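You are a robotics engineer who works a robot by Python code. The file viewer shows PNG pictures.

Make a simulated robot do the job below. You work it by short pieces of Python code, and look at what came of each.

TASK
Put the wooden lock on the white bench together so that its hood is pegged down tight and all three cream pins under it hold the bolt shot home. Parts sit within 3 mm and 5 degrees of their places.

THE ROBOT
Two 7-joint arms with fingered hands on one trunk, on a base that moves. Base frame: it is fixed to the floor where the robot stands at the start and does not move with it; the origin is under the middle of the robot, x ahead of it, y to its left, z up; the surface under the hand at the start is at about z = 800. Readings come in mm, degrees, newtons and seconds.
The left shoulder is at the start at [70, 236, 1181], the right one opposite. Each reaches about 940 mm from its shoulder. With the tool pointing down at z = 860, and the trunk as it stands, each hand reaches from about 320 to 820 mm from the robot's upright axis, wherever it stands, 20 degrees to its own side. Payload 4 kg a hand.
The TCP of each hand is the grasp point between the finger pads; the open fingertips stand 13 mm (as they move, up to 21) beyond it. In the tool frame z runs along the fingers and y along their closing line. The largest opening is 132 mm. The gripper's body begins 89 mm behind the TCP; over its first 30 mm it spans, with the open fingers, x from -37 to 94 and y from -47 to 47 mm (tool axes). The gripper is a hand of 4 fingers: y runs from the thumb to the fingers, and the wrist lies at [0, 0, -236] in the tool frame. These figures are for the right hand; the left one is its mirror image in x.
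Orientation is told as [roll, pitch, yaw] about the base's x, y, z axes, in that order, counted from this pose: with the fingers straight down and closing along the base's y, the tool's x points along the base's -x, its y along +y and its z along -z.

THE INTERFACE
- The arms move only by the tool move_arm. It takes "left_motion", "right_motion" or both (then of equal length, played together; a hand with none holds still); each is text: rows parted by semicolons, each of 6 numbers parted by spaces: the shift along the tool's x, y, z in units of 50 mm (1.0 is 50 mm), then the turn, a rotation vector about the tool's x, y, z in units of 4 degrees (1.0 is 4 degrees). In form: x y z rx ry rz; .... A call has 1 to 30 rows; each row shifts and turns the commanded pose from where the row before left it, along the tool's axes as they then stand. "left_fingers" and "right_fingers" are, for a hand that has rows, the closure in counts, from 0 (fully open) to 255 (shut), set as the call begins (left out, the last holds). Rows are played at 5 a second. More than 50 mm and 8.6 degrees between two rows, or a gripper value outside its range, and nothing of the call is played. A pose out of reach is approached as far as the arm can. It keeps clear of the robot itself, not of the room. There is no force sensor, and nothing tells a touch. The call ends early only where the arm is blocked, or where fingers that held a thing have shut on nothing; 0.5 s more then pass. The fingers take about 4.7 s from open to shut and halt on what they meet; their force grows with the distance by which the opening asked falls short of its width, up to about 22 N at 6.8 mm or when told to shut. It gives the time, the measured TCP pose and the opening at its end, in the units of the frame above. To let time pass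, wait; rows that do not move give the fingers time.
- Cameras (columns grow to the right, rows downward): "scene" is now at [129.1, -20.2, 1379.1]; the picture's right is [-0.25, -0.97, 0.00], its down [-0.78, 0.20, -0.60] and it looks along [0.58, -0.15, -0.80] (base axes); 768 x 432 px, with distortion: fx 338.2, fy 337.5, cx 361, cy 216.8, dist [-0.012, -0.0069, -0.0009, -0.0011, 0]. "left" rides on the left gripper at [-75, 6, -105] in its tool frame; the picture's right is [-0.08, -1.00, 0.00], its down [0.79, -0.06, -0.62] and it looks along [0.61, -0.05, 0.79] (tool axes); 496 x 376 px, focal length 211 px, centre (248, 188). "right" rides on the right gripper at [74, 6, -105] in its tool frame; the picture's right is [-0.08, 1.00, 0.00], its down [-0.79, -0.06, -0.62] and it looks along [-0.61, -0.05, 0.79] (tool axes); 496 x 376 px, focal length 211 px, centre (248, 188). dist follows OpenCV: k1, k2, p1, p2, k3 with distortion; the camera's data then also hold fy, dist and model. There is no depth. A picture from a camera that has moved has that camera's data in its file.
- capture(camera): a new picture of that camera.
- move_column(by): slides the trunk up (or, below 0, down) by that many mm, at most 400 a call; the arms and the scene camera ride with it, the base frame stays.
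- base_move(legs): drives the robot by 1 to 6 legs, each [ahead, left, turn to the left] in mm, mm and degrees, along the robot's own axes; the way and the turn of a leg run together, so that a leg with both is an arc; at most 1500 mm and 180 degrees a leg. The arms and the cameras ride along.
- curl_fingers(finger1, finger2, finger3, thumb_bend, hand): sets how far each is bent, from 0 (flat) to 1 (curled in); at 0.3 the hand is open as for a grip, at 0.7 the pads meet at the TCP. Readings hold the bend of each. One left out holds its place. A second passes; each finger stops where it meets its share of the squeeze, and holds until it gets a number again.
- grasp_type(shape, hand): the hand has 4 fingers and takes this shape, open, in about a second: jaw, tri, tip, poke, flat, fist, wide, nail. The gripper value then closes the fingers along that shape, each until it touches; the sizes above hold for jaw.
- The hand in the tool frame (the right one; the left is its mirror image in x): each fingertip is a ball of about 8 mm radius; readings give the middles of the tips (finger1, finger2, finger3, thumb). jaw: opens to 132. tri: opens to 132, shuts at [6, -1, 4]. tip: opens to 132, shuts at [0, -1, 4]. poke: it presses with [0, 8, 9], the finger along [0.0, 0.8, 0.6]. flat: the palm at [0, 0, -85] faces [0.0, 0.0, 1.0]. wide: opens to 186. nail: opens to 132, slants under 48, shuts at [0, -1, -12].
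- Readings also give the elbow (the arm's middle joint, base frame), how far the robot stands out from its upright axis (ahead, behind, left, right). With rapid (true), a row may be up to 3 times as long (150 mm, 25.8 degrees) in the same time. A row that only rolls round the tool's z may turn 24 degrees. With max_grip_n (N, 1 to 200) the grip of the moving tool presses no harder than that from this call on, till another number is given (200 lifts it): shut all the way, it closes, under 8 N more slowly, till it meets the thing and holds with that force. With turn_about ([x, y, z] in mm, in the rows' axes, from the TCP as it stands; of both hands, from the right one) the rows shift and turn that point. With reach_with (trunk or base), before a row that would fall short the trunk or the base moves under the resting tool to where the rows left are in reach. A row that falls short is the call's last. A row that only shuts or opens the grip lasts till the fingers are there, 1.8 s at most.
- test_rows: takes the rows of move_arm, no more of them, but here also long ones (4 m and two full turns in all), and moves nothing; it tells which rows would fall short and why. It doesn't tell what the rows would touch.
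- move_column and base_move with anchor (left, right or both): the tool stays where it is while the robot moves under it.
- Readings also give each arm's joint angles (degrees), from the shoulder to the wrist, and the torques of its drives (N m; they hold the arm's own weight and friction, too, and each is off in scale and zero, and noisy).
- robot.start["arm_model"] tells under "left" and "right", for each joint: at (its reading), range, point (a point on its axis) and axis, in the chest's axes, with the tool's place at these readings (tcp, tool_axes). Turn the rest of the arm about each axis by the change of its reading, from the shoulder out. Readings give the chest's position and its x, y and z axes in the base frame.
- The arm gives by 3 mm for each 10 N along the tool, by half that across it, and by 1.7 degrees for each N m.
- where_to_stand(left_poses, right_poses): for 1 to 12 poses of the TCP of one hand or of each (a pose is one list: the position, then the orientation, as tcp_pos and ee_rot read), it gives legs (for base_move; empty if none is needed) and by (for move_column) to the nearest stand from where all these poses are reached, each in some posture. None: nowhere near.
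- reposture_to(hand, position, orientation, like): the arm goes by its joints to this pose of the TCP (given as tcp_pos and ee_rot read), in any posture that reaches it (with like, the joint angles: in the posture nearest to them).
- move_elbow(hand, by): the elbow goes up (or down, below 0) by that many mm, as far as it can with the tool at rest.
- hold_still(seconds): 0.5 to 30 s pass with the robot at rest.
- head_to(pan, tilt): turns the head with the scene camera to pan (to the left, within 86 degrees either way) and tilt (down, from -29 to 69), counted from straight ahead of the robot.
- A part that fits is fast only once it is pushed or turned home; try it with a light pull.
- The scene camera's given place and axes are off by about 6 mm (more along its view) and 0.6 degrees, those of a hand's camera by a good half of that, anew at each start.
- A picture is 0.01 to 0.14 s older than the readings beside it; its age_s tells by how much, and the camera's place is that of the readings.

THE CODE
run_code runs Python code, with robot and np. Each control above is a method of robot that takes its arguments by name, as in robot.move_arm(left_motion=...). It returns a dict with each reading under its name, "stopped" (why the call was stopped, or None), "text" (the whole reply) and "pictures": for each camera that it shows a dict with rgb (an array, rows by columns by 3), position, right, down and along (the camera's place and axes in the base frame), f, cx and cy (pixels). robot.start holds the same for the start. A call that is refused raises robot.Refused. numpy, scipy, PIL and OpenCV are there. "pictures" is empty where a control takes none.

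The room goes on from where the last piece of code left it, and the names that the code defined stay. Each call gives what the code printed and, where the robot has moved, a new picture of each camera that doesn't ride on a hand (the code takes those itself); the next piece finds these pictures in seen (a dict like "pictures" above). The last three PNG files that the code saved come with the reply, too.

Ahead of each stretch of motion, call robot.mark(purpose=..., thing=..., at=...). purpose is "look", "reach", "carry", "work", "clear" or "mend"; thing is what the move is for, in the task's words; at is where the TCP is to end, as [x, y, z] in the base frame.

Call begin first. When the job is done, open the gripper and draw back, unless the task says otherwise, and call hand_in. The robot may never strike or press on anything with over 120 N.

Request:
begin()

```text
The code runs in /workdir/runs/start0.
time_s: 0.0
left_tcp_pos: [466.8, 131.5, 1171.1]
left_ee_rot: [0.1, 0.1, 0.1]
left_finger_gap: 131.6
left_shape: jaw
left_bend: [0.3, 0.3, 0.3, 0.3]
left_fingertips: [[-23.5, 74.1, 5.6], [-0.5, 74.1, 5.0], [22.2, 74.4, 4.9], [-0.2, -75.7, 4.2]]
left_joint angles: [147.9, 23.4, -116.2, 100.0, -83.7, 51.0, -113.2]
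left_joint torques: [16.78, -0.84, 5.1, -5.36, 0.01, -0.04, 0.05]
left_elbow: [257.5, 346.4, 1451.4]
right_tcp_pos: [463.6, -314.1, 1126.6]
right_ee_rot: [-0.1, -0.1, 0.0]
right_finger_gap: 132.1
right_shape: jaw
right_bend: [0.3, 0.3, 0.3, 0.3]
right_fingertips: [[22.6, 74.2, 6.0], [-0.2, 73.3, 5.3], [-23.3, 74.1, 5.0], [-0.2, -75.6, 3.3]]
right_joint angles: [-16.4, 144.0, 30.7, 109.1, -71.3, 48.3, 50.8]
right_joint torques: [11.91, 5.17, 5.16, -6.3, 0.07, -0.08, -0.04]
right_elbow: [178.5, -428.3, 1455.2]
trunk travel left (down, up): [-661.0, 279.0]
robot x, y, heading: [-2.4, 0.9, 0.1]
stands out: [567.0, 288.0, 423.0, 511.0]
chest position: [3.6, -1.6, 1180.9]
chest axes: [[1.0, 0.0, -0.0029], [0.0, 1.0, 0.0006], [0.0029, -0.0006, 1.0]]
head pan, tilt: [-14.5, 53.1]
at 0 s; pictures: scene
```

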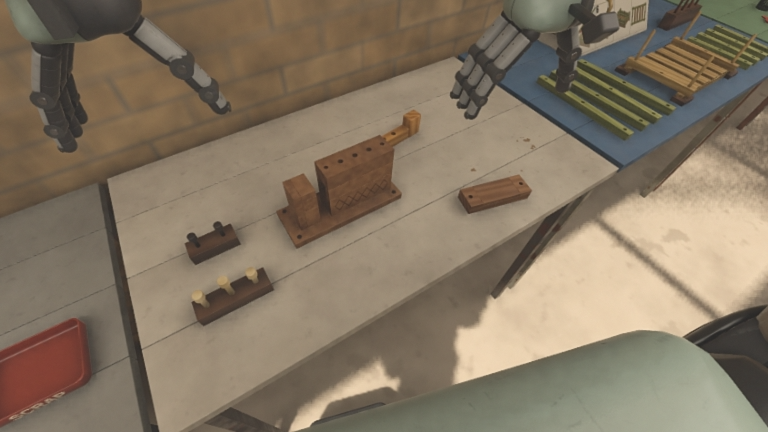

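```python
from PIL import Image
import cv2, json
print(robot.start.keys())
print(robot.start['arm_model'])
P={}
for c in ['scene','left','right']:
    r=robot.capture(camera=c)
    P[c]=r['pictures'][c]
    print({k:v for k,v in P[c].items() if k!='rgb'})
im=Image.fromarray(P['scene']['rgb'])
im.crop((160,90,560,340)).resize((1600,1000),Image.LANCZOS).save('a.png')
Image.fromarray(P['left']['rgb']).resize((992,752),Image.LANCZOS).save('b.png')
Image.fromarray(P['right']['rgb']).resize((992,752),Image.LANCZOS).save('c.png')
```

```text
dict_keys(['stopped', 'text', 'time_s', 'left_tcp_pos', 'left_ee_rot', 'left_finger_gap', 'left_shape', 'left_bend', 'left_fingertips', 'left_joint angles', 'left_joint torques', 'left_elbow', 'right_tcp_pos', 'right_ee_rot', 'right_finger_gap', 'right_shape', 'right_bend', 'right_fingertips', 'right_joint angles', 'right_joint torques', 'right_elbow', 'trunk travel left (down, up)', 'robot x, y, heading', 'stands out', 'chest position', 'chest axes', 'head pan, tilt', 'pictures', 'arm_model'])
{'left': {'at': [147.95, 23.42, -116.23, 100.01, -83.69, 50.95, -113.22], 'range': [[-66.0, 170.0], [-23.0, 147.0], [-147.0, 147.0], [2.0, 144.0], [-84.0, 84.0], [-115.0, 115.0], [-172.0, 172.0]], 'point': [[66.6, 162.9, 0.4], [66.6, 236.2, 0.3], [117.1, 277.7, 81.5], [252.6, 348.6, 273.1], [402.6, 109.9, 278.9], [458.8, 134.0, 229.7], [459.1, 133.9, 174.7]], 'axis': [[0.0, -1.0, 0.0006], [-0.8491, 0.0003, 0.5282], [-0.4847, -0.398, -0.7789], [0.6689, 0.4052, -0.6232], [-0.5753, -0.2488, -0.7792], [-0.3945, 0.9189, -0.0022], [-0.0046, 0.0004, 1.0]], 'slides': [False, False, False, False, False, False, False], 'tcp': [459.9, 133.9, -6.7], 'tool_axes': [[-1.0, -0.0003, -0.0046], [-0.0003, 1.0, -0.0004], [0.0046, -0.0004, -1.0]]}, 'right': {'at': [-16.41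, 144.02, 30.66, 109.07, -71.28, 48.33, 50.79], 'range': [[-66.0, 170.0], [-23.0, 147.0], [-147.0, 147.0], [2.0, 144.0], [-84.0, 84.0], [-115.0, 115.0], [-172.0, 172.0]], 'point': [[66.6, -161.6, 0.6], [66.6, -234.8, 0.6], [90.1, -296.0, 81.6], [173.7, -425.8, 272.1], [409.9, -275.9, 236.8], [455.6, -313.1, 184.9], [455.9, -313.1, 129.9]], 'axis': [[0.0, -1.0, 0.0006], [-0.9601, 0.0002, 0.2797], [0.2263, -0.587, 0.7773], [-0.3483, 0.6965, 0.6274], [0.5112, -0.4199, 0.7499], [0.6325, 0.7746, 0.0026], [0.005, -0.0007, -1.0]], 'slides': [False, False, False, False, False, False, False], 'tcp': [456.8, -313.2, -51.4], 'tool_axes': [[-1.0, 0.0004, -0.005], [0.0004, 1.0, -0.0007], [0.005, -0.0007, -1.0]]}}
{'position': array([ 129.1,  -20.2, 1379.1]), 'right': array([-2.509e-01, -9.680e-01,  2.000e-04]), 'down': array([-0.7762,  0.2011, -0.5976]), 'along': array([ 0.5785, -0.1501, -0.8018]), 'f': 338.2, 'cx': 361.0, 'cy': 216.8, 'fy': 337.5, 'dist': array([-0.012 , -0.0069, -0.0009, -0.0011,  0.    ]), 'model': 'radial', 'age_s': 0.084}
{'position': array([ 542.8,  137.6, 1277.4]), 'right': array([ 7.850e-02, -9.969e-01, -5.000e-04]), 'down': array([-0.7843, -0.0621,  0.6173]), 'along': array([-0.6155, -0.0479, -0.7867]), 'f': 210.7, 'cx': 248.0, 'cy': 188.0, 'age_s': 0.085}
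{'position': array([ 389.3, -309.7, 1231.7]), 'right': array([ 7.80e-02,  9.97e-01, -3.00e-04]), 'down': array([ 0.7851, -0.0613,  0.6162]), 'along': array([ 0.6144, -0.0483, -0.7875]), 'f': 210.7, 'cx': 248.0, 'cy': 188.0, 'age_s': 0.08}
at 0 s; pictures: a.png, b.png, c.png
```

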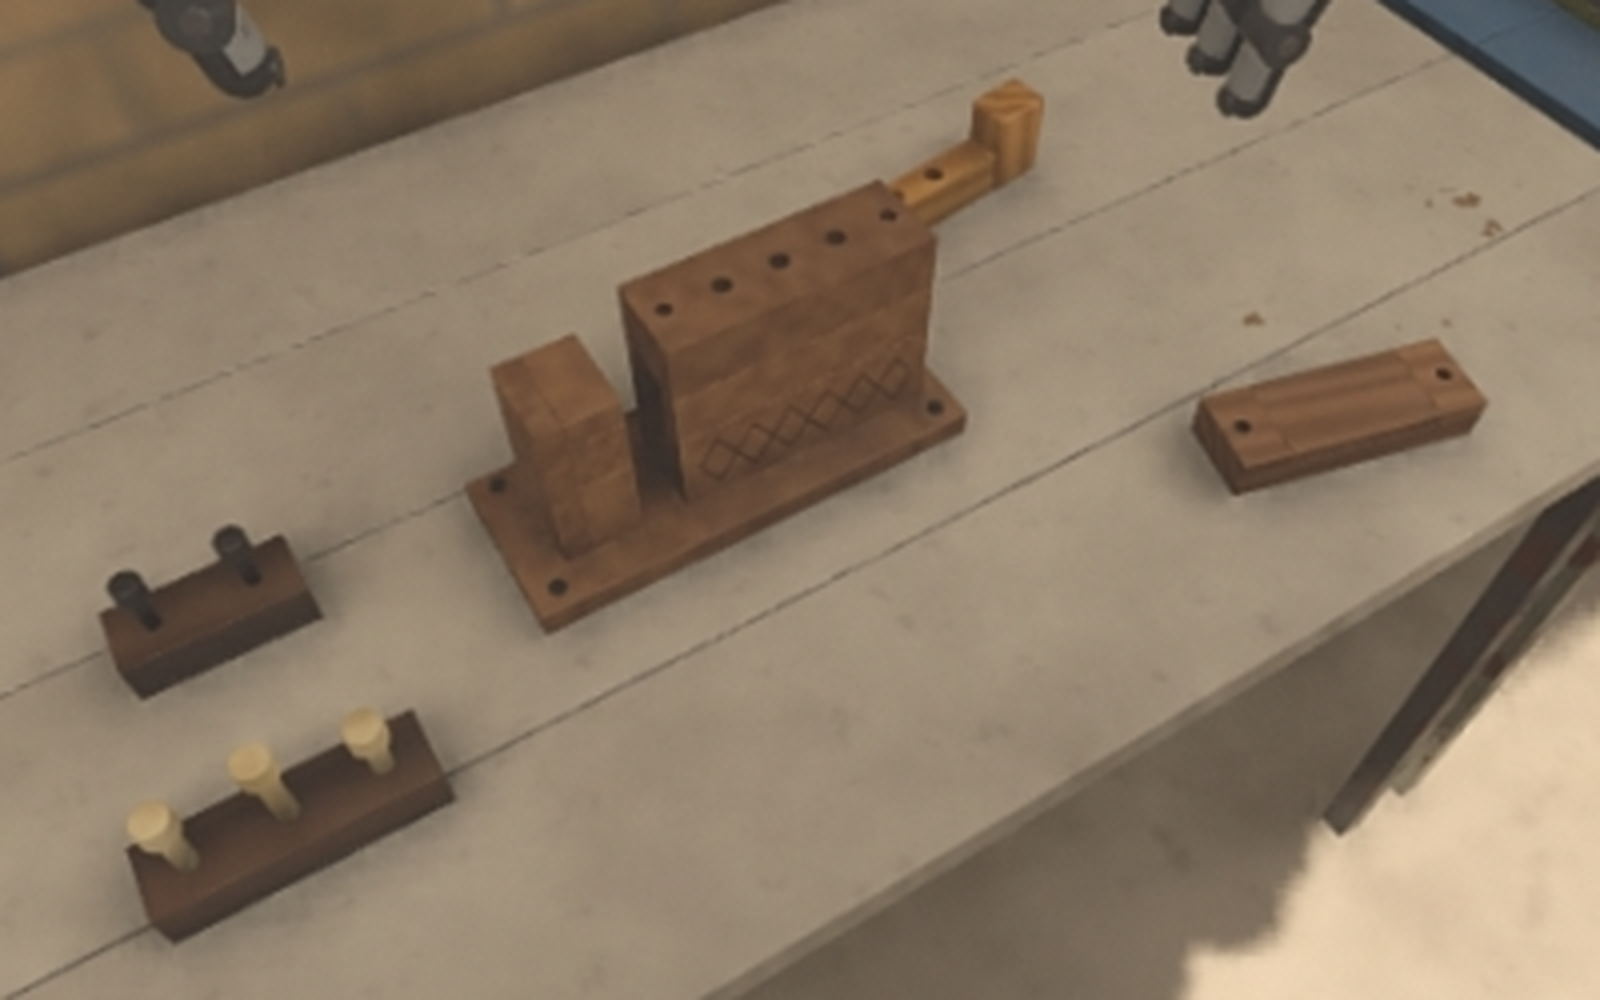

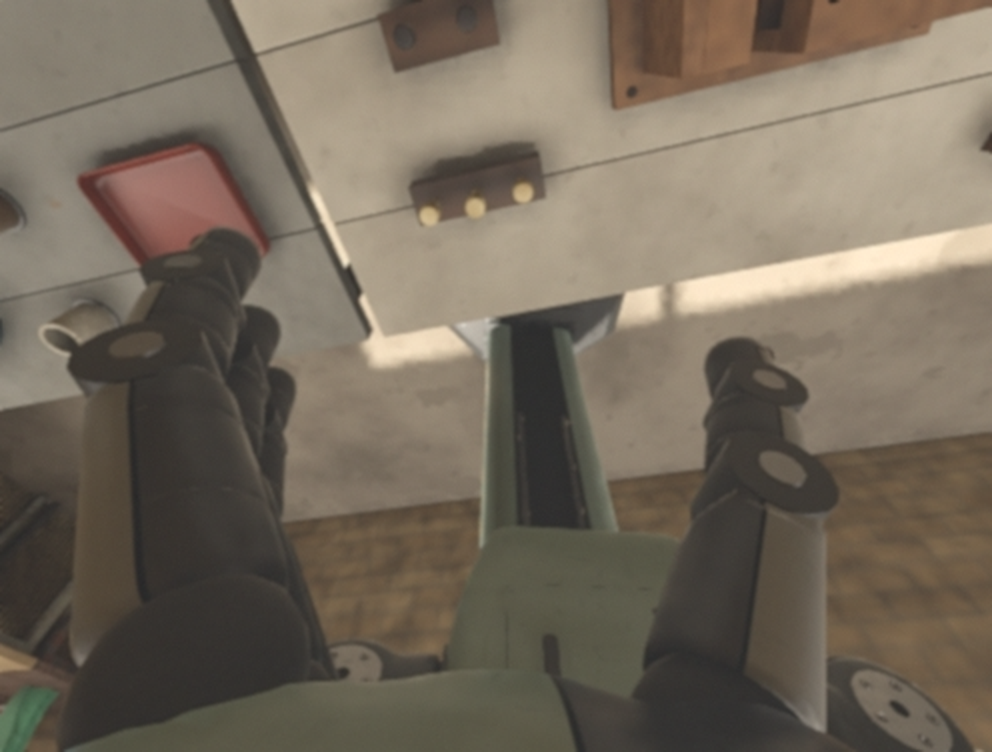

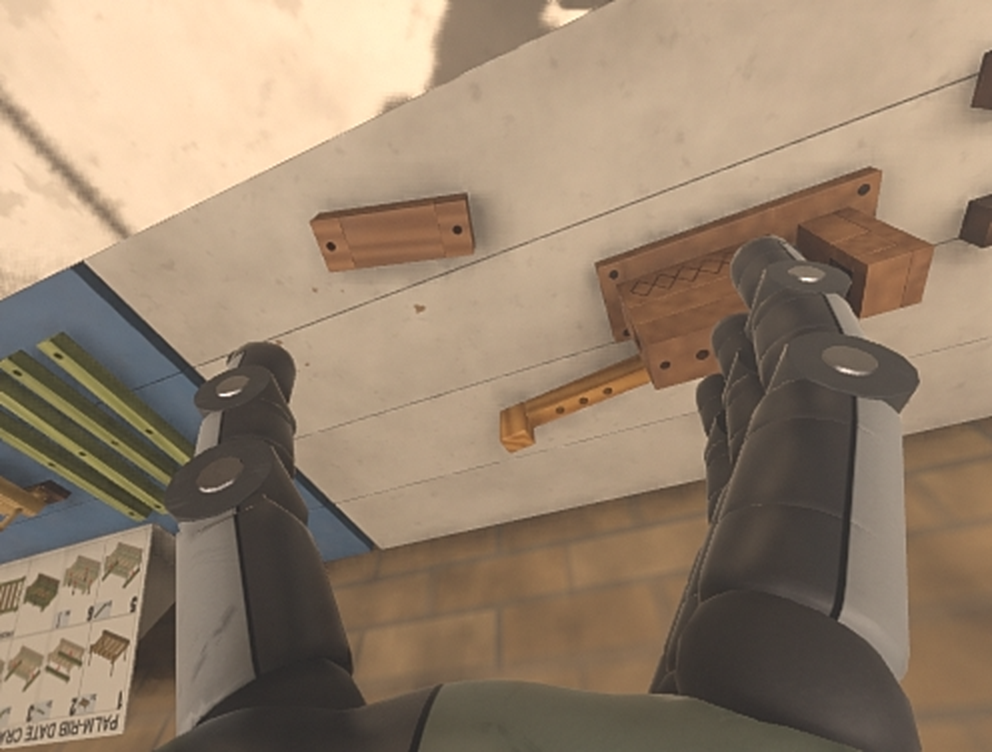

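```python
from scipy.spatial.transform import Rotation as Rot
from PIL import ImageDraw
def cap(c,n=4):
    ps=[robot.capture(camera=c)['pictures'][c] for _ in range(n)]
    p=dict(ps[-1]); p['rgb']=np.clip(np.mean([q['rgb'].astype(float) for q in ps],0),0,255).astype(np.uint8)
    return p
def Kd(p):
    K=np.array([[p['f'],0,p['cx']],[0,p.get('fy',p['f']),p['cy']],[0,0,1.]])
    return K,np.array(p.get('dist',np.zeros(5)),float)
def Rc(p):
    R=np.array([p['right'],p['down'],p['along']],float).T
    u,s,vt=np.linalg.svd(R); return u@vt
def ray(p,uv):
    K,d=Kd(p)
    n=cv2.undistortPoints(np.array([[uv]],float),K,d)[0,0]
    v=Rc(p)@np.array([n[0],n[1],1.]); return np.array(p['position'],float),v/np.linalg.norm(v)
def onz(p,uv,z):
    o,v=ray(p,uv); return o+v*(z-o[2])/v[2]
def proj(p,X):
    K,d=Kd(p); X=np.atleast_2d(np.array(X,float))
    Xc=(X-p['position'])@Rc(p)
    return cv2.projectPoints(Xc,np.zeros(3),np.zeros(3),K,d)[0][:,0]
def tri(obs):
    A=np.zeros((3,3));b=np.zeros(3)
    for p,uv in obs:
        o,v=ray(p,uv);M=np.eye(3)-np.outer(v,v);A+=M;b+=M@o
    X=np.linalg.solve(A,b)
    return X,[np.round(proj(p,X)[0]-uv,1) for p,uv in obs]
def zoom(p,box,s,name,grid=10,pts=None,gain=1.0):
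    im=p['rgb'] if isinstance(p,dict) else p
    im=np.clip(im.astype(float)*gain,0,255).astype(np.uint8)
    x0,y0,x1,y1=box
    I=Image.fromarray(im).crop(box).resize(((x1-x0)*s,(y1-y0)*s),Image.BICUBIC)
    d=ImageDraw.Draw(I)
    if grid:
        for x in range((x0//grid+1)*grid,x1,grid):
            X=(x-x0+.5)*s; d.line([X,0,X,8],fill=(0,255,255)); d.text((X+2,8),str(x),fill=(0,255,255))
            for y in range((y0//grid+1)*grid,y1,grid):
                Y=(y-y0+.5)*s; d.point([(X,Y),(X+1,Y),(X-1,Y),(X,Y+1),(X,Y-1)],fill=(0,255,255))
        for y in range((y0//grid+1)*grid,y1,grid):
            Y=(y-y0+.5)*s; d.line([0,Y,8,Y],fill=(0,255,255)); d.text((10,Y-5),str(y),fill=(0,255,255))
    if pts is not None:
        for u,v in pts:
            X=(u-x0+.5)*s;Y=(v-y0+.5)*s
            d.line([X-4,Y,X+4,Y],fill=(0,255,0));d.line([X,Y-4,X,Y+4],fill=(0,255,0))
    I.save(name)
S0=cap('scene',8);L0=cap('left',8);R0=cap('right',8)
zoom(S0,(265,100,435,255),7,'a.png',gain=1.4)
zoom(R0,(240,70,480,240),6,'b.png',gain=1.2)
zoom(S0,(175,210,285,330),9,'c.png',gain=1.4)
```

```text
at 0 s; pictures: a.png, b.png, c.png
```

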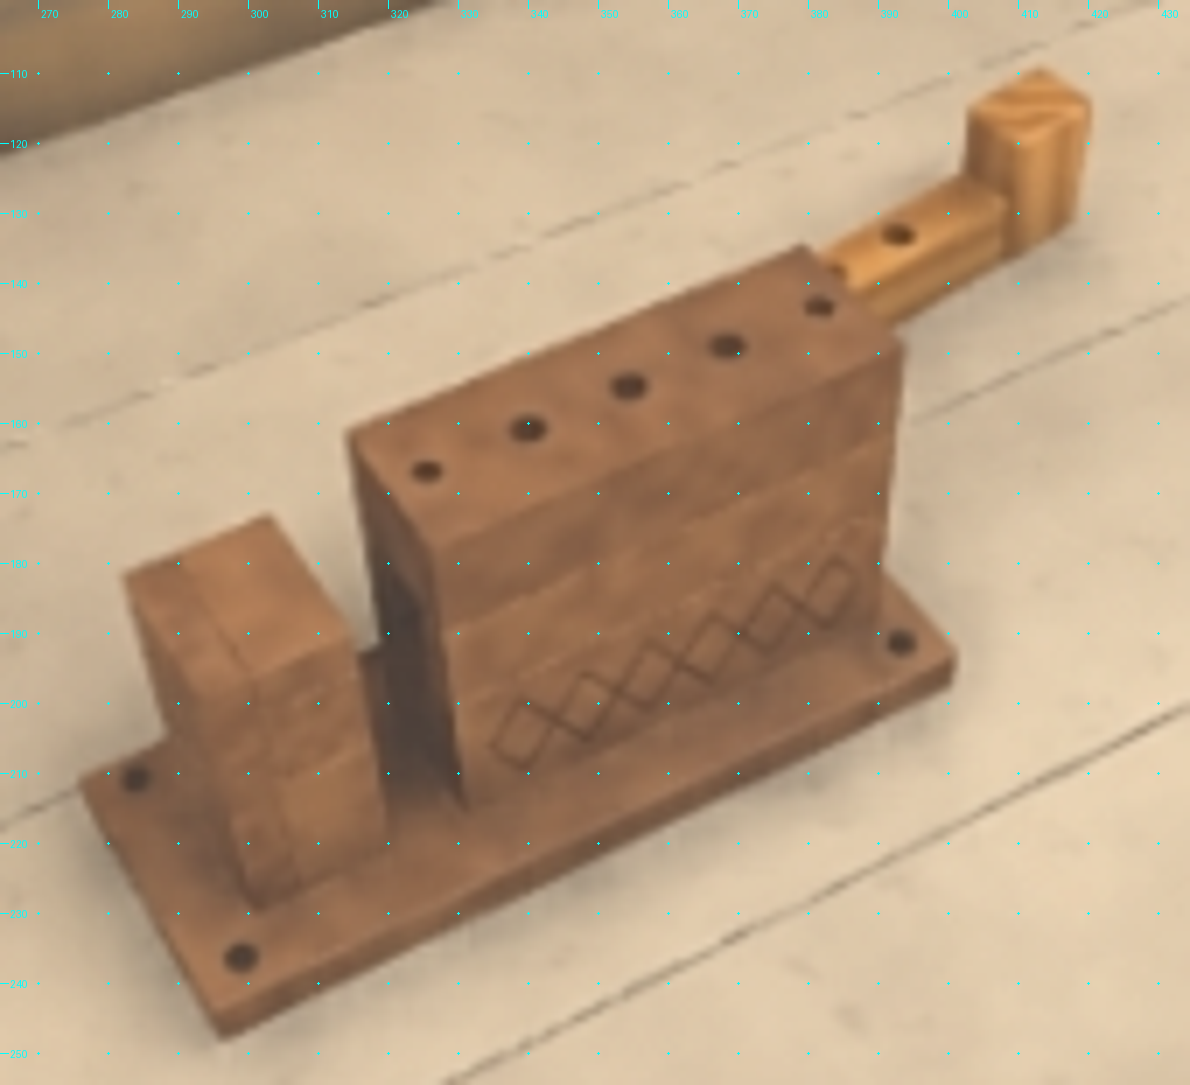

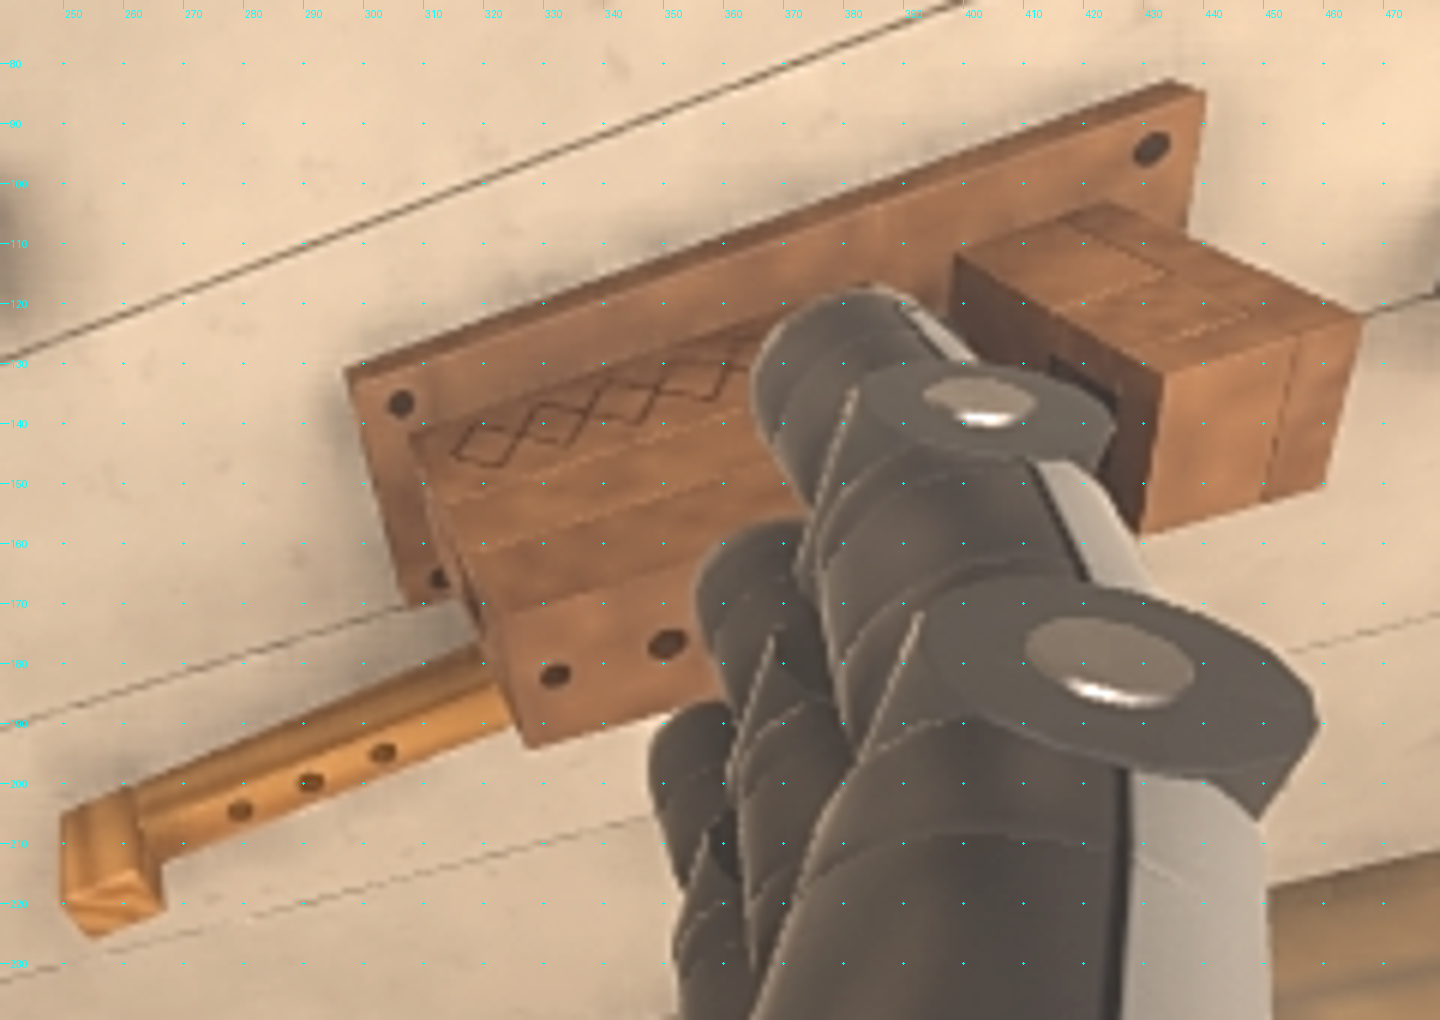

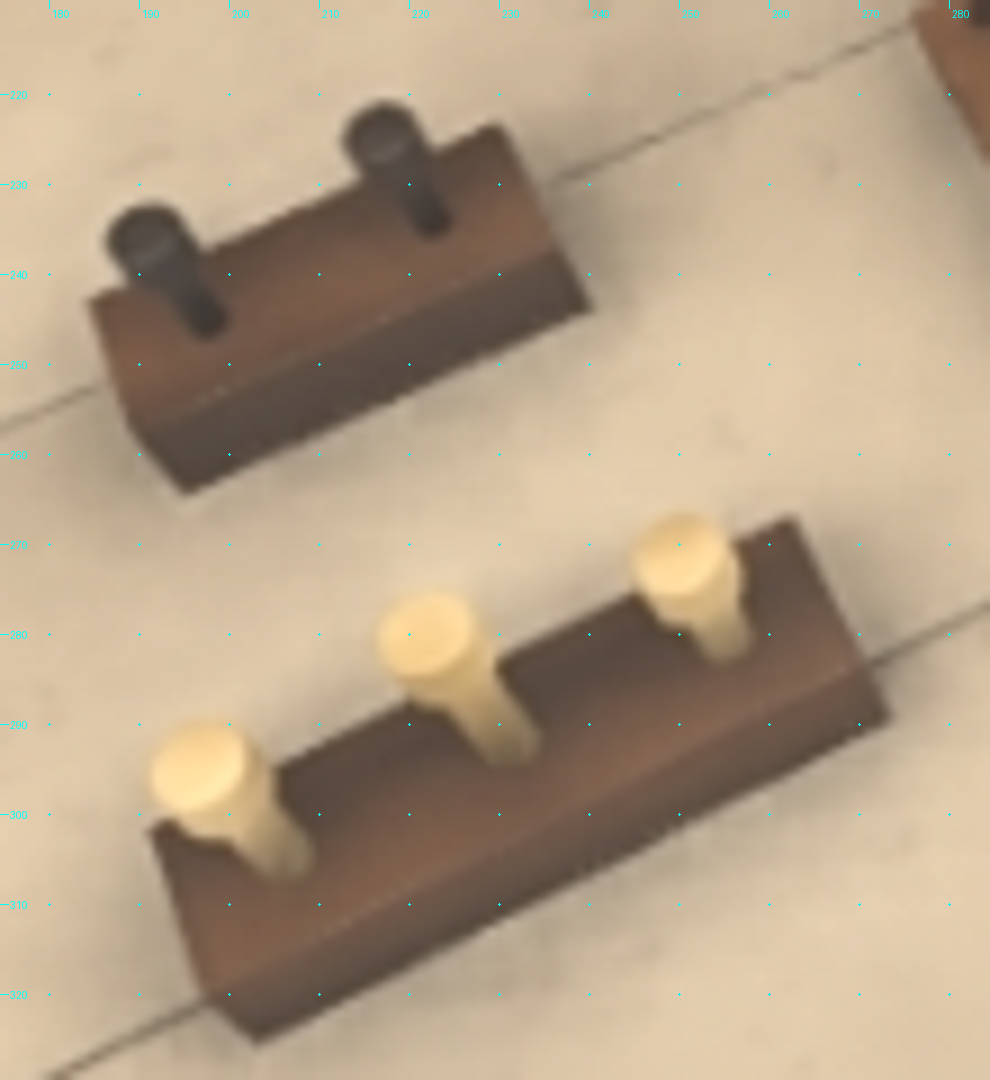

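```python
np.set_printoptions(precision=1,suppress=True)
def z2p(box,s,X,Y): return np.array([X/s-.5+box[0],Y/s-.5+box[1]])
a=lambda X,Y:z2p((265,100),7,X,Y); b=lambda X,Y:z2p((240,70),6,X,Y)
for n,(sa,rb) in dict(h5=((819,306),(555,676)),h4=((727,346),(667,643)),scrNR=((901,642),(401,403)),scrNL=((241,957),(1151,148)),
   topFR=((804,243),(528,749)),topNR=((905,345),(498,616)),bolt_h3=((898,234),(240,810)),keepNL=((205,695),(1362,317)),keepNR=((350,630),(1164,376)),keepFR=((270,513),(1141,535)),keepFL=((123,576),(1324,486)),
   baseNLb=((224,1040),(1172,80)),baseNRt=((957,652),(348,380)),knobFR=((1042,67),(95,938)),knobFL=((968,108),(165,908))).items():
    print(n,*tri([(S0,a(*sa)),(R0,b(*rb))]))
zoom(S0,(450,165,545,220),12,'a.png',gain=1.4)
zoom(R0,(145,85,250,145),12,'b.png',gain=1.2)
zoom(L0,(180,0,330,125),8,'c.png',gain=1.4)
```

```text
h5 [ 610.7 -184.8  941.5] [array([-0.7, -1.4]), array([-0.6, -1.6])]
h4 [ 601.3 -155.8  941.6] [array([-0.7, -1.5]), array([-0.7, -1.7])]
scrNR [ 577.9 -206.8  829.1] [array([-0.7, -0.9]), array([-0.6, -1. ])]
scrNL [511.8   6.6 831.8] [array([-0.8, -1.2]), array([-0.7, -1.5])]
topFR [ 637.1 -188.4  941.7] [array([-0.6, -1.4]), array([-0.6, -1.6])]
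topNR [ 589.9 -203.2  940.5] [array([-0.6, -1.2]), array([-0.6, -1.4])]
bolt_h3 [ 748.6 -260.   841.5] [array([-0.5, -1. ]), array([-0.4, -1. ])]
keepNL [526.   -0.7 927.4] [array([-0.9, -1.6]), array([-0.9, -2. ])]
keepNR [539.6 -39.5 925.2] [array([-0.7, -1.3]), array([-0.7, -1.6])]
keepFR [585.6 -26.  926.3] [array([-0.8, -1.6]), array([-0.8, -1.9])]
keepFL [572.7  14.5 927.1] [array([-1., -2.]), array([-1. , -2.3])]
baseNLb [496.9  16.2 816.2] [array([-1. , -1.4]), array([-0.8, -1.7])]
baseNRt [ 571.1 -223.9  825.5] [array([-0.3, -0.4]), array([-0.3, -0.5])]
knobFR [ 787.1 -323.3  872.5] [array([-0.4, -1.2]), array([-0.3, -1.2])]
knobFL [ 778.1 -293.4  866.7] [array([-0.4, -1. ]), array([-0.3, -1. ])]
at 0 s; pictures: a.png, b.png, c.png
```

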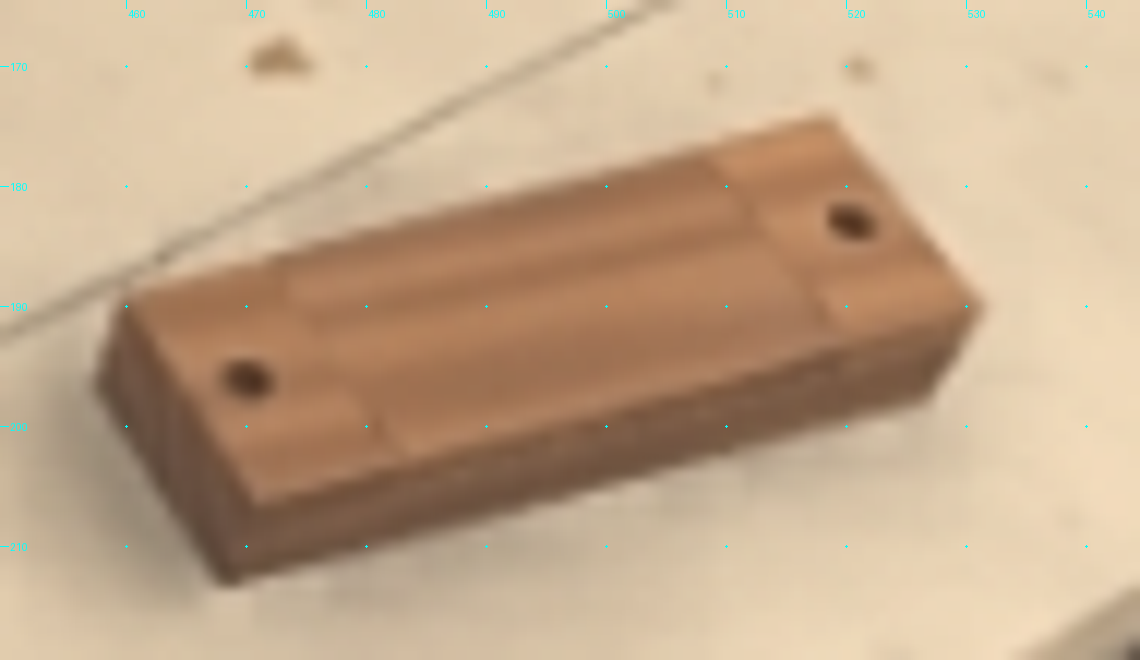

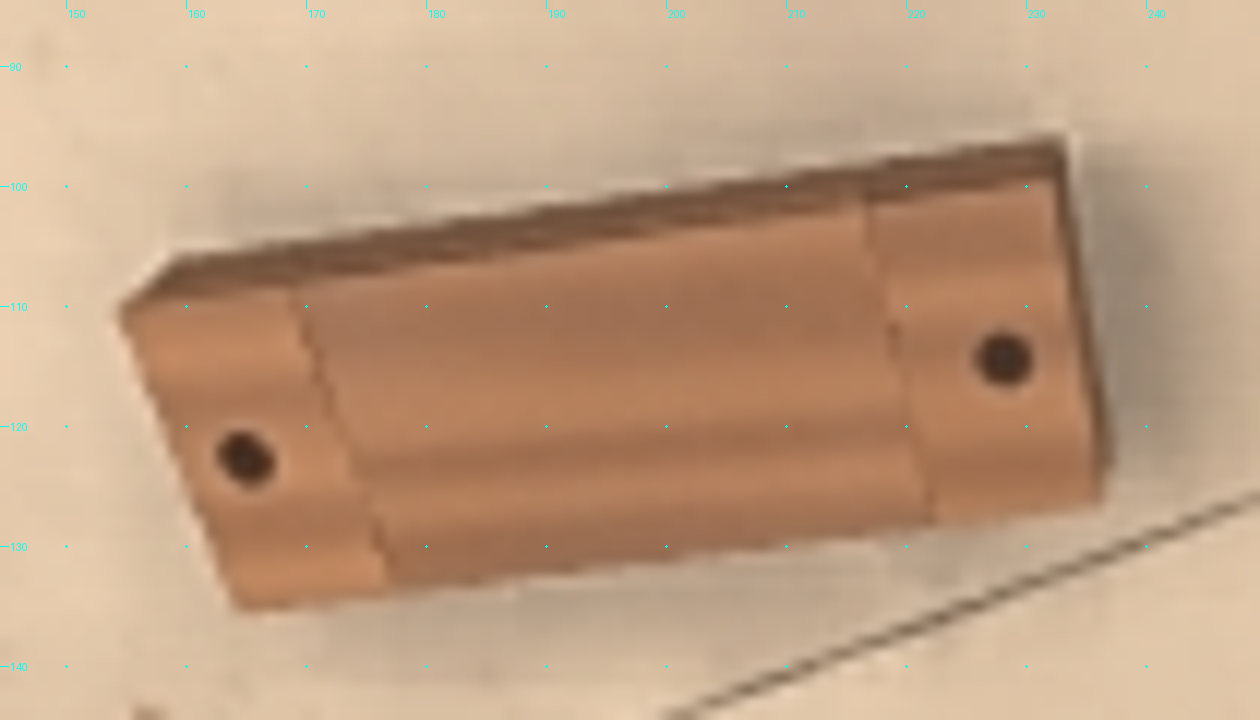

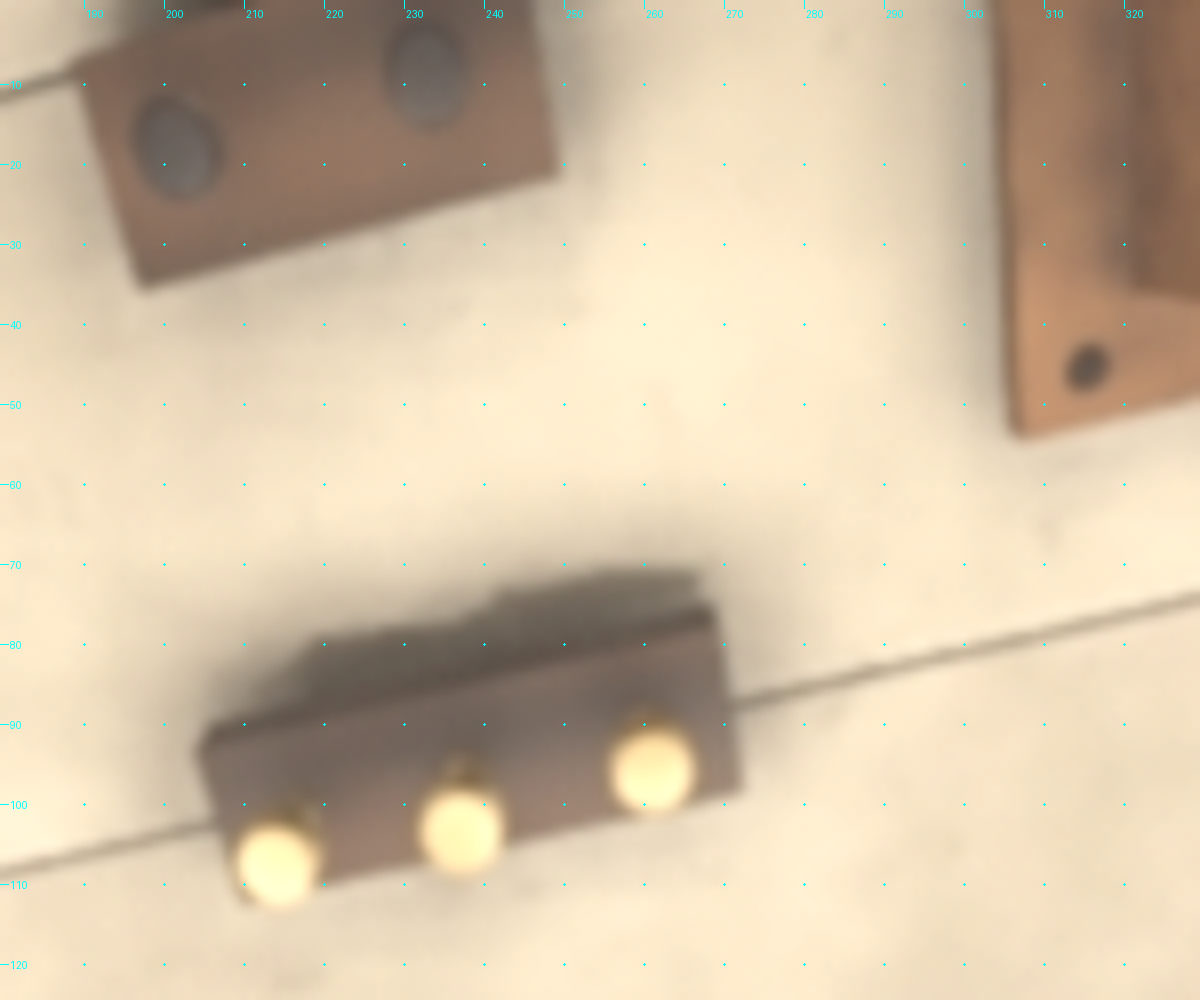

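```python
c=lambda X,Y:z2p((175,210),9,X,Y); l=lambda X,Y:z2p((180,0),8,X,Y)
SL=dict(pinL=(c(198,765),l(277,868)),pinM=(c(426,633),l(461,833)),pinR=(c(683,553),l(652,773)),pegL=(c(146,235),l(179,152)),pegR=(c(381,133),l(428,80)),
 rackNR=(c(868,660),l(742,793)),rackFR=(c(793,515),l(715,620)),rackFL=(c(147,828),l(197,748)),prNL=(c(150,430),l(140,294)),prNR=(c(560,245),l(562,176)),prFL=(c(88,300),l(73,66)),
 scrNL=(a(241,957),l(1088,368)))
for n,(s_,l_) in SL.items(): print(n,*tri([(S0,s_),(L0,l_)]))
ha=lambda X,Y:z2p((450,165),12,X,Y); hb=lambda X,Y:z2p((145,85),12,X,Y)
SRh=dict(hL=(ha(247,380),hb(1004,358)),hR=(ha(852,222),hb(246,458)),NLt=(ha(256,506),hb(1055,180)),NRt=(ha(987,305),hb(118,308)),FRt=(ha(829,114),hb(237,613)),FLt=(ha(122,295),hb(1100,505)),NLb=(ha(226,588),hb(1063,135)),NRb=(ha(930,402),hb(176,260)))
for n,(s_,l_) in SRh.items(): print(n,*tri([(S0,s_),(R0,l_)]))
zoom(S0,(540,0,768,140),6,'a.png',grid=0)
zoom(L0,(290,0,496,90),7,'c.png',gain=1.6)
```

```text
pinL [412.1 186.5 867.1] [array([-3.9,  1.4]), array([ 3. , -0.8])]
pinM [425.1 143.7 872.8] [array([-3.2,  1.4]), array([ 2.7, -0.8])]
pinR [438.  100.1 858.7] [array([-2.8,  1.5]), array([ 2.7, -0.8])]
pegL [543.8 204.9 854.2] [array([-3.1,  1. ]), array([ 3.4, -1. ])]
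pegR [558.5 157.2 853.4] [array([-2.7,  1.1]), array([ 3.2, -1.1])]
rackNR [425.8  73.7 822.8] [array([-2.6,  1.5]), array([ 2.4, -0.7])]
rackFR [464.4  85.9 819.6] [array([-2.5,  1.4]), array([ 2.5, -0.7])]
rackFL [425.8 212.6 822.7] [array([-3.3,  1.1]), array([ 2.5, -0.7])]
prNL [519.1 218.7 820. ] [array([-4.2,  1.3]), array([ 4.1, -1.1])]
prNR [546.2 130.4 817.8] [array([-2.3,  1.2]), array([ 2.8, -1. ])]
prFL [556.  231.2 820.6] [array([-3.3,  1. ]), array([ 3.5, -0.9])]
scrNL [520.8   9.  811.9] [array([-1.2,  0.9]), array([ 1.7, -0.6])]
hL [ 520.  -358.8  832.5] [array([-0.8, -0.5]), array([-0.7, -0.8])]
hR [ 527.3 -483.6  831.2] [array([-0.8, -0.3]), array([-0.8, -0.6])]
NLt [ 493.9 -347.8  832.3] [array([-0.9, -0.6]), array([-0.9, -1. ])]
NRt [ 502.  -495.3  832.6] [array([-0.8, -0.3]), array([-0.9, -0.6])]
FRt [ 553.1 -493.8  831.1] [array([-0.8, -0.3]), array([-0.8, -0.6])]
FLt [ 545.2 -346.6  831.3] [array([-0.8, -0.6]), array([-0.7, -0.9])]
NLb [ 493.1 -347.8  810. ] [array([-1. , -0.6]), array([-0.9, -1. ])]
NRb [ 502.9 -496.4  804.3] [array([-1. , -0.3]), array([-1. , -0.7])]
at 0 s; pictures: a.png, c.png
```

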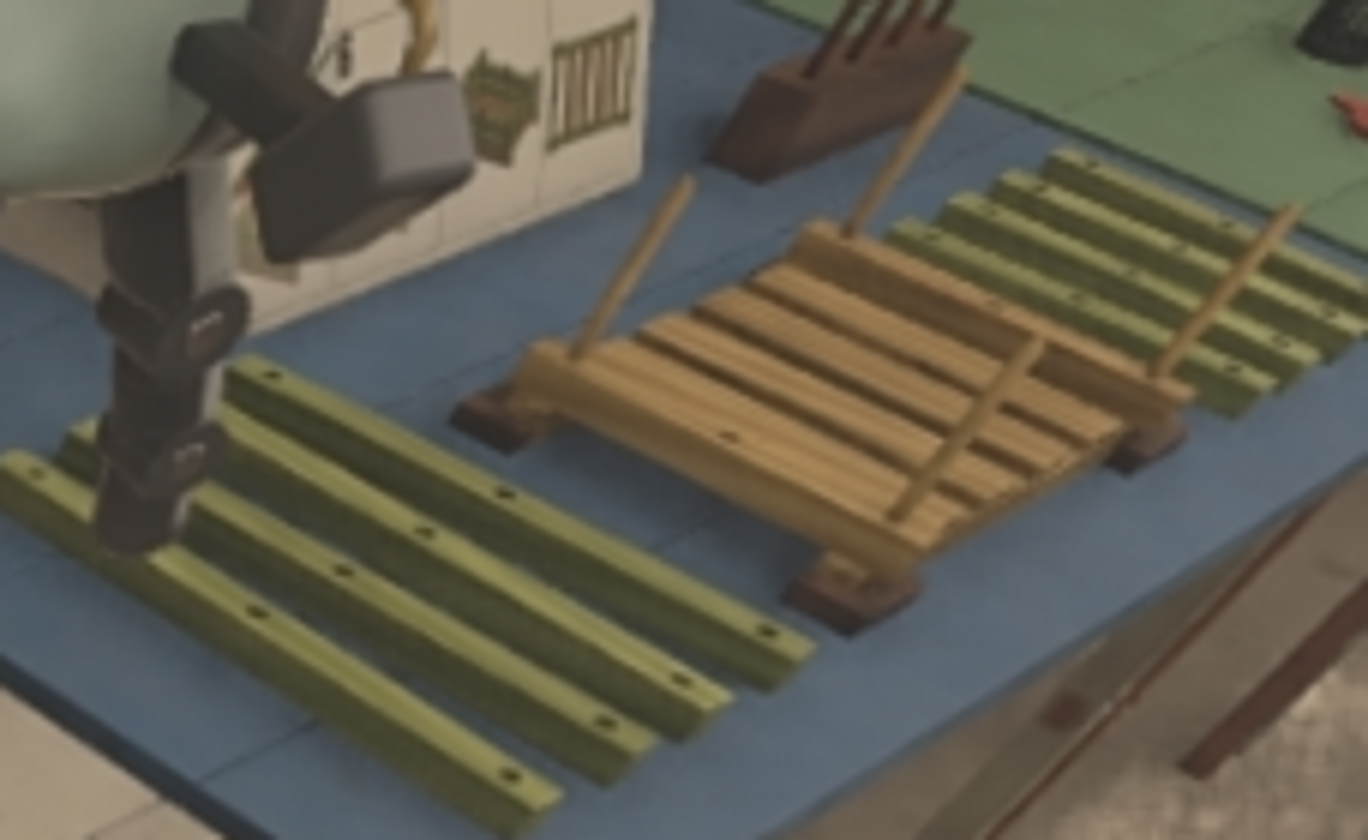

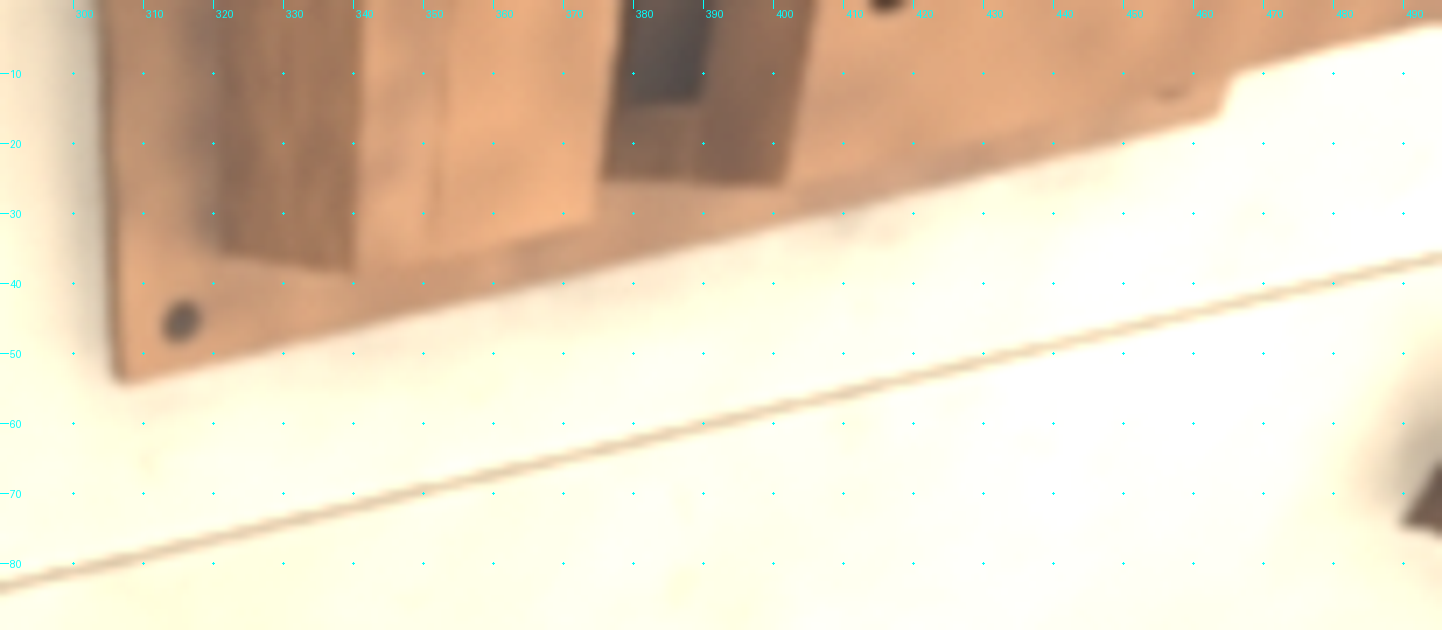

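```python
RB=np.diag([-1.,1,-1])
def Rof(rpy): return Rot.from_euler('xyz',rpy,degrees=True).as_matrix()@RB
def rpyof(R): return Rot.from_matrix(R@RB).as_euler('xyz',degrees=True)
ST=dict(robot.start)
def upd(r):
    for k,v in r.items():
        if k!='pictures': ST[k]=v
    return r
def pose(h): return np.array(ST[h+'_tcp_pos'],float),Rof(ST[h+'_ee_rot'])
def rows_from(poses):
    out=[]
    for (p0,R0_),(p1,R1_) in zip(poses[:-1],poses[1:]):
        d=R0_.T@(p1-p0)/50; w=Rot.from_matrix(R0_.T@R1_).as_rotvec(degrees=True)/4
        out.append(np.r_[d,w])
    return out
def fmt(rows): return '; '.join(' '.join('%.5f'%x for x in r) for r in rows)
def test(h,wps,start=None):
    ps=[start or pose(h)]+[(np.array(p,float),Rof(o)) for p,o in wps]
    r=robot.test_rows(**{h+'_motion':fmt(rows_from(ps))}); return r['text']
for uv in [b(240,810),b(311,782),b(383,752)]: print(onz(R0,uv,824))
print(onz(S0,a(898,234),824))
for y in (112,-68):
    print('R',y,test('right',[([750,-250,980],[0,0,y]),([750,-250,820],[0,0,y]),([750,-300,900],[0,0,y]),([670,-360,890],[0,0,y-5]),([620,-210,890],[0,0,y-5]),([620,-210,980],[0,0,y-5]),([525,-420,900],[0,0,y-19]),([525,-420,820],[0,0,y-19]),([525,-420,980],[0,0,y-19]),([595,-125,980],[0,0,y-5]),([595,-125,945],[0,0,y-5])]))
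for y in (107,-73):
    print('L',y,test('left',[([440,100,950],[0,0,y]),([440,100,850],[0,0,y]),([412,186,860],[0,0,y]),([412,186,1000],[0,0,y]),([600,-155,1000],[0,0,y]),([600,-155,935],[0,0,y]),([600,-155,1020],[0,0,y]),([544,205,850],[0,0,y]),([544,205,1020],[0,0,y]),([611,-185,1020],[0,0,y]),([611,-185,960],[0,0,y])]))
```

```text
[ 768.4 -256.8  824. ]
[ 754.5 -226.7  824. ]
[ 740.  -197.4  824. ]
[ 764.6 -267.7  824. ]
R 112 right hand would fall short: row 1, 2, 3, 4, 5, 6, 10, 11 (row 1: joint 2, 5 at its end (1 is at the shoulder); short by 195.0 mm and 67.0 degrees; another posture of the arm reaches the last pose; with reach_with the robot looks for a place from which the rows are in reach)
right fingertips at the last pose, as now bent (base frame): [[529.0, -168.0, 941.0], [522.0, -146.0, 941.0], [516.0, -124.0, 941.0], [665.0, -103.0, 942.0]]
R -68 right hand would fall short: row 1, 2, 3, 4, 5, 6, 10, 11 (row 1: joint 2, 5 at its end (1 is at the shoulder); short by 195.0 mm and 40.0 degrees; another posture of the arm reaches the last pose; with reach_with the robot looks for a place from which the rows are in reach)
right fingertips at the last pose, as now bent (base frame): [[657.0, -81.0, 941.0], [664.0, -103.0, 941.0], [671.0, -125.0, 941.0], [522.0, -146.0, 942.0]]
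L 107 left hand would fall short: row 5, 6, 7, 8, 10, 11 (row 5: the arm would meet the robot's body; short by 42.0 mm and 0.0 degrees; no clear posture reaches the last pose from here; it does with the base 0.0 mm ahead and -100.0 to the left; it does with the tool turned by [-7.0, -13.0, 0.0] degrees about the base axes; with reach_with the robot looks for a place from which the rows are in reach)
left fingertips at the last pose, as now bent (base frame): [[532.0, -183.0, 957.0], [539.0, -205.0, 957.0], [545.0, -227.0, 957.0], [682.0, -162.0, 958.0]]
L -73 left hand would fall short: row 5, 6, 7, 8, 9, 10, 11 (row 5: the arm would meet the robot's body; short by 45.0 mm and 0.0 degrees; no clear posture reaches the last pose from here; it does with the base 0.0 mm ahead and -100.0 to the left; it does with the tool turned by [-7.0, -13.0, 0.0] degrees about the base axes; with reach_with the robot looks for a place from which the rows are in reach)
left fingertips at the last pose, as now bent (base frame): [[687.0, -184.0, 957.0], [680.0, -162.0, 957.0], [674.0, -140.0, 957.0], [537.0, -206.0, 958.0]]
at 0 s; pictures: scene
```

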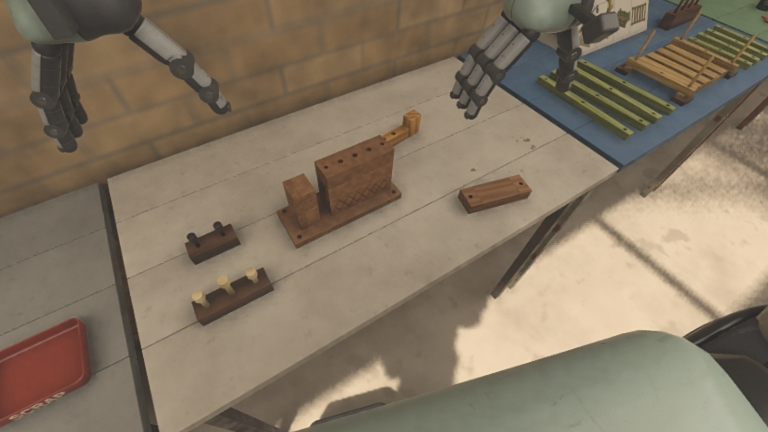

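```python
from scipy.optimize import least_squares
AM=robot.start['arm_model']
def chest():
    A=np.array(ST['chest axes'],float).T; u,s,vt=np.linalg.svd(A)
    return np.array(ST['chest position'],float),u@vt
def fk(h,q,ch=None,full=False):
    m=AM[h]; R=np.eye(3); t=np.zeros(3); pts=[]
    for i in range(7):
        p=np.array(m['point'][i]);ax=np.array(m['axis'][i]);ax=ax/np.linalg.norm(ax)
        pts.append(R@p+t)
        Ri=Rot.from_rotvec(ax*np.radians(q[i]-m['at'][i])).as_matrix()
        t=R@(p-Ri@p)+t; R=R@Ri
    cp,cR=ch or chest()
    P_=cp+cR@(R@np.array(m['tcp'])+t); Rt=cR@R@np.array(m['tool_axes']).T
    if full: return P_,Rt,np.array([cp+cR@x for x in pts])
    return P_,Rt
def ik(h,p,R,q0,ch=None,w=0.01,qref=None):
    rg=np.array(AM[h]['range']); q0=np.clip(q0,rg[:,0]+.01,rg[:,1]-.01); qref=q0 if qref is None else qref
    def f(q):
        P_,Rt=fk(h,q,ch)
        return np.r_[P_-p,5*Rot.from_matrix(R.T@Rt).as_rotvec(degrees=True),w*(q-qref)]
    s=least_squares(f,q0,bounds=(rg[:,0],rg[:,1]),max_nfev=60)
    return s.x,np.linalg.norm(s.fun[:6])
for h in ('left','right'): print(fk(h,ST[h+'_joint angles'])[0],pose(h)[0])
rng=np.random.default_rng(0)
def sols(h,p,o,n=14,ch=None):
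    rg=np.array(AM[h]['range']); out=[]
    for i in range(n):
        q,e=ik(h,np.array(p,float),Rof(o),rng.uniform(rg[:,0],rg[:,1]),ch,w=0.02,qref=rg.mean(1))
        if e<1 and not any(np.abs(q-x).max()<8 for x in out):
            out.append(q); print('  ',q,'margin',round(np.minimum(q-rg[:,0],rg[:,1]-q).min()),'elbow',fk(h,q,ch,True)[2][3])
    return out
for y in (113,-67):
    print('R',y); sols('right',[755,-235,820],[0,0,y])
for y in (107,-73):
    print('L',y); sols('left',[600,-155,950],[0,0,y])
print(robot.where_to_stand(right_poses=[[755,-235,820,0,0,113],[670,-360,890,0,0,107],[525,-420,820,0,0,93],[595,-125,980,0,0,107]],left_poses=[[440,100,850,0,0,-73],[412,186,860,0,0,-73],[611,-185,1020,0,0,-73],[544,205,850,0,0,-73]])['text'])
```

```text
[ 463.3  132.  1172.7] [ 466.8  131.5 1171.1]
[ 460.2 -314.7 1128.1] [ 463.6 -314.1 1126.6]
R 113
   [  73.8    3.8   -2.    12.   -35.3  -84.9 -170.9] margin 1 elbow [ 411.9 -258.6 1114.8]
R -67
   [ 64.2   0.9   1.7  30.5 -13.1 -94.8 -11.5] margin 20 elbow [ 396.5 -243.  1058.1]
L 107
L -73
legs: [[150.0, -150.0, 0.0], [0.0, 0.0, 15.0]]
by: 0.0
at 0 s; pictures: scene
```

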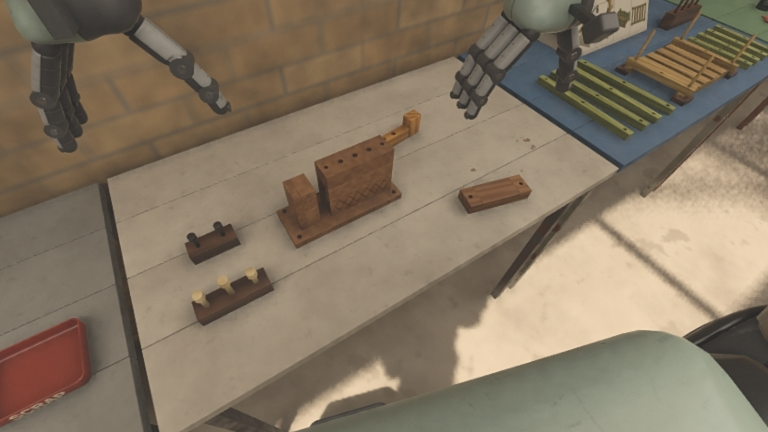

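```python
for uv in [(618,168),(450,272),(300,365),(200,427),(108,179),(455,57)]: print(uv,onz(S0,uv,800))
print('legs',onz(S0,(495,297),0),onz(S0,(645,195),0))
print('base front?',onz(S0,(380,404),250),onz(S0,(320,421),250),onz(S0,(380,404),100))
zoom(S0,(0,0,768,432),2,'a.png',grid=50,gain=1.2)
zoom(L0,(150,120,400,376),4,'b.png',grid=0,gain=1.4)
```

```text
(618, 168) [ 533.1 -769.1  800. ]
(450, 272) [ 376.9 -260.   800. ]
(300, 365) [282.2  41.5 800. ]
(200, 427) [232.3 196.8 800. ]
(108, 179) [802.6 418.2 800. ]
(455, 57) [1110.1 -597.4  800. ]
legs [ 557.2 -732.     0. ] [  879.  -1807.2     0. ]
base front? [ 259.4 -112.6  250. ] [260.8  67.1 250. ] [ 276.7 -124.9  100. ]
at 0 s; pictures: a.png, b.png
```

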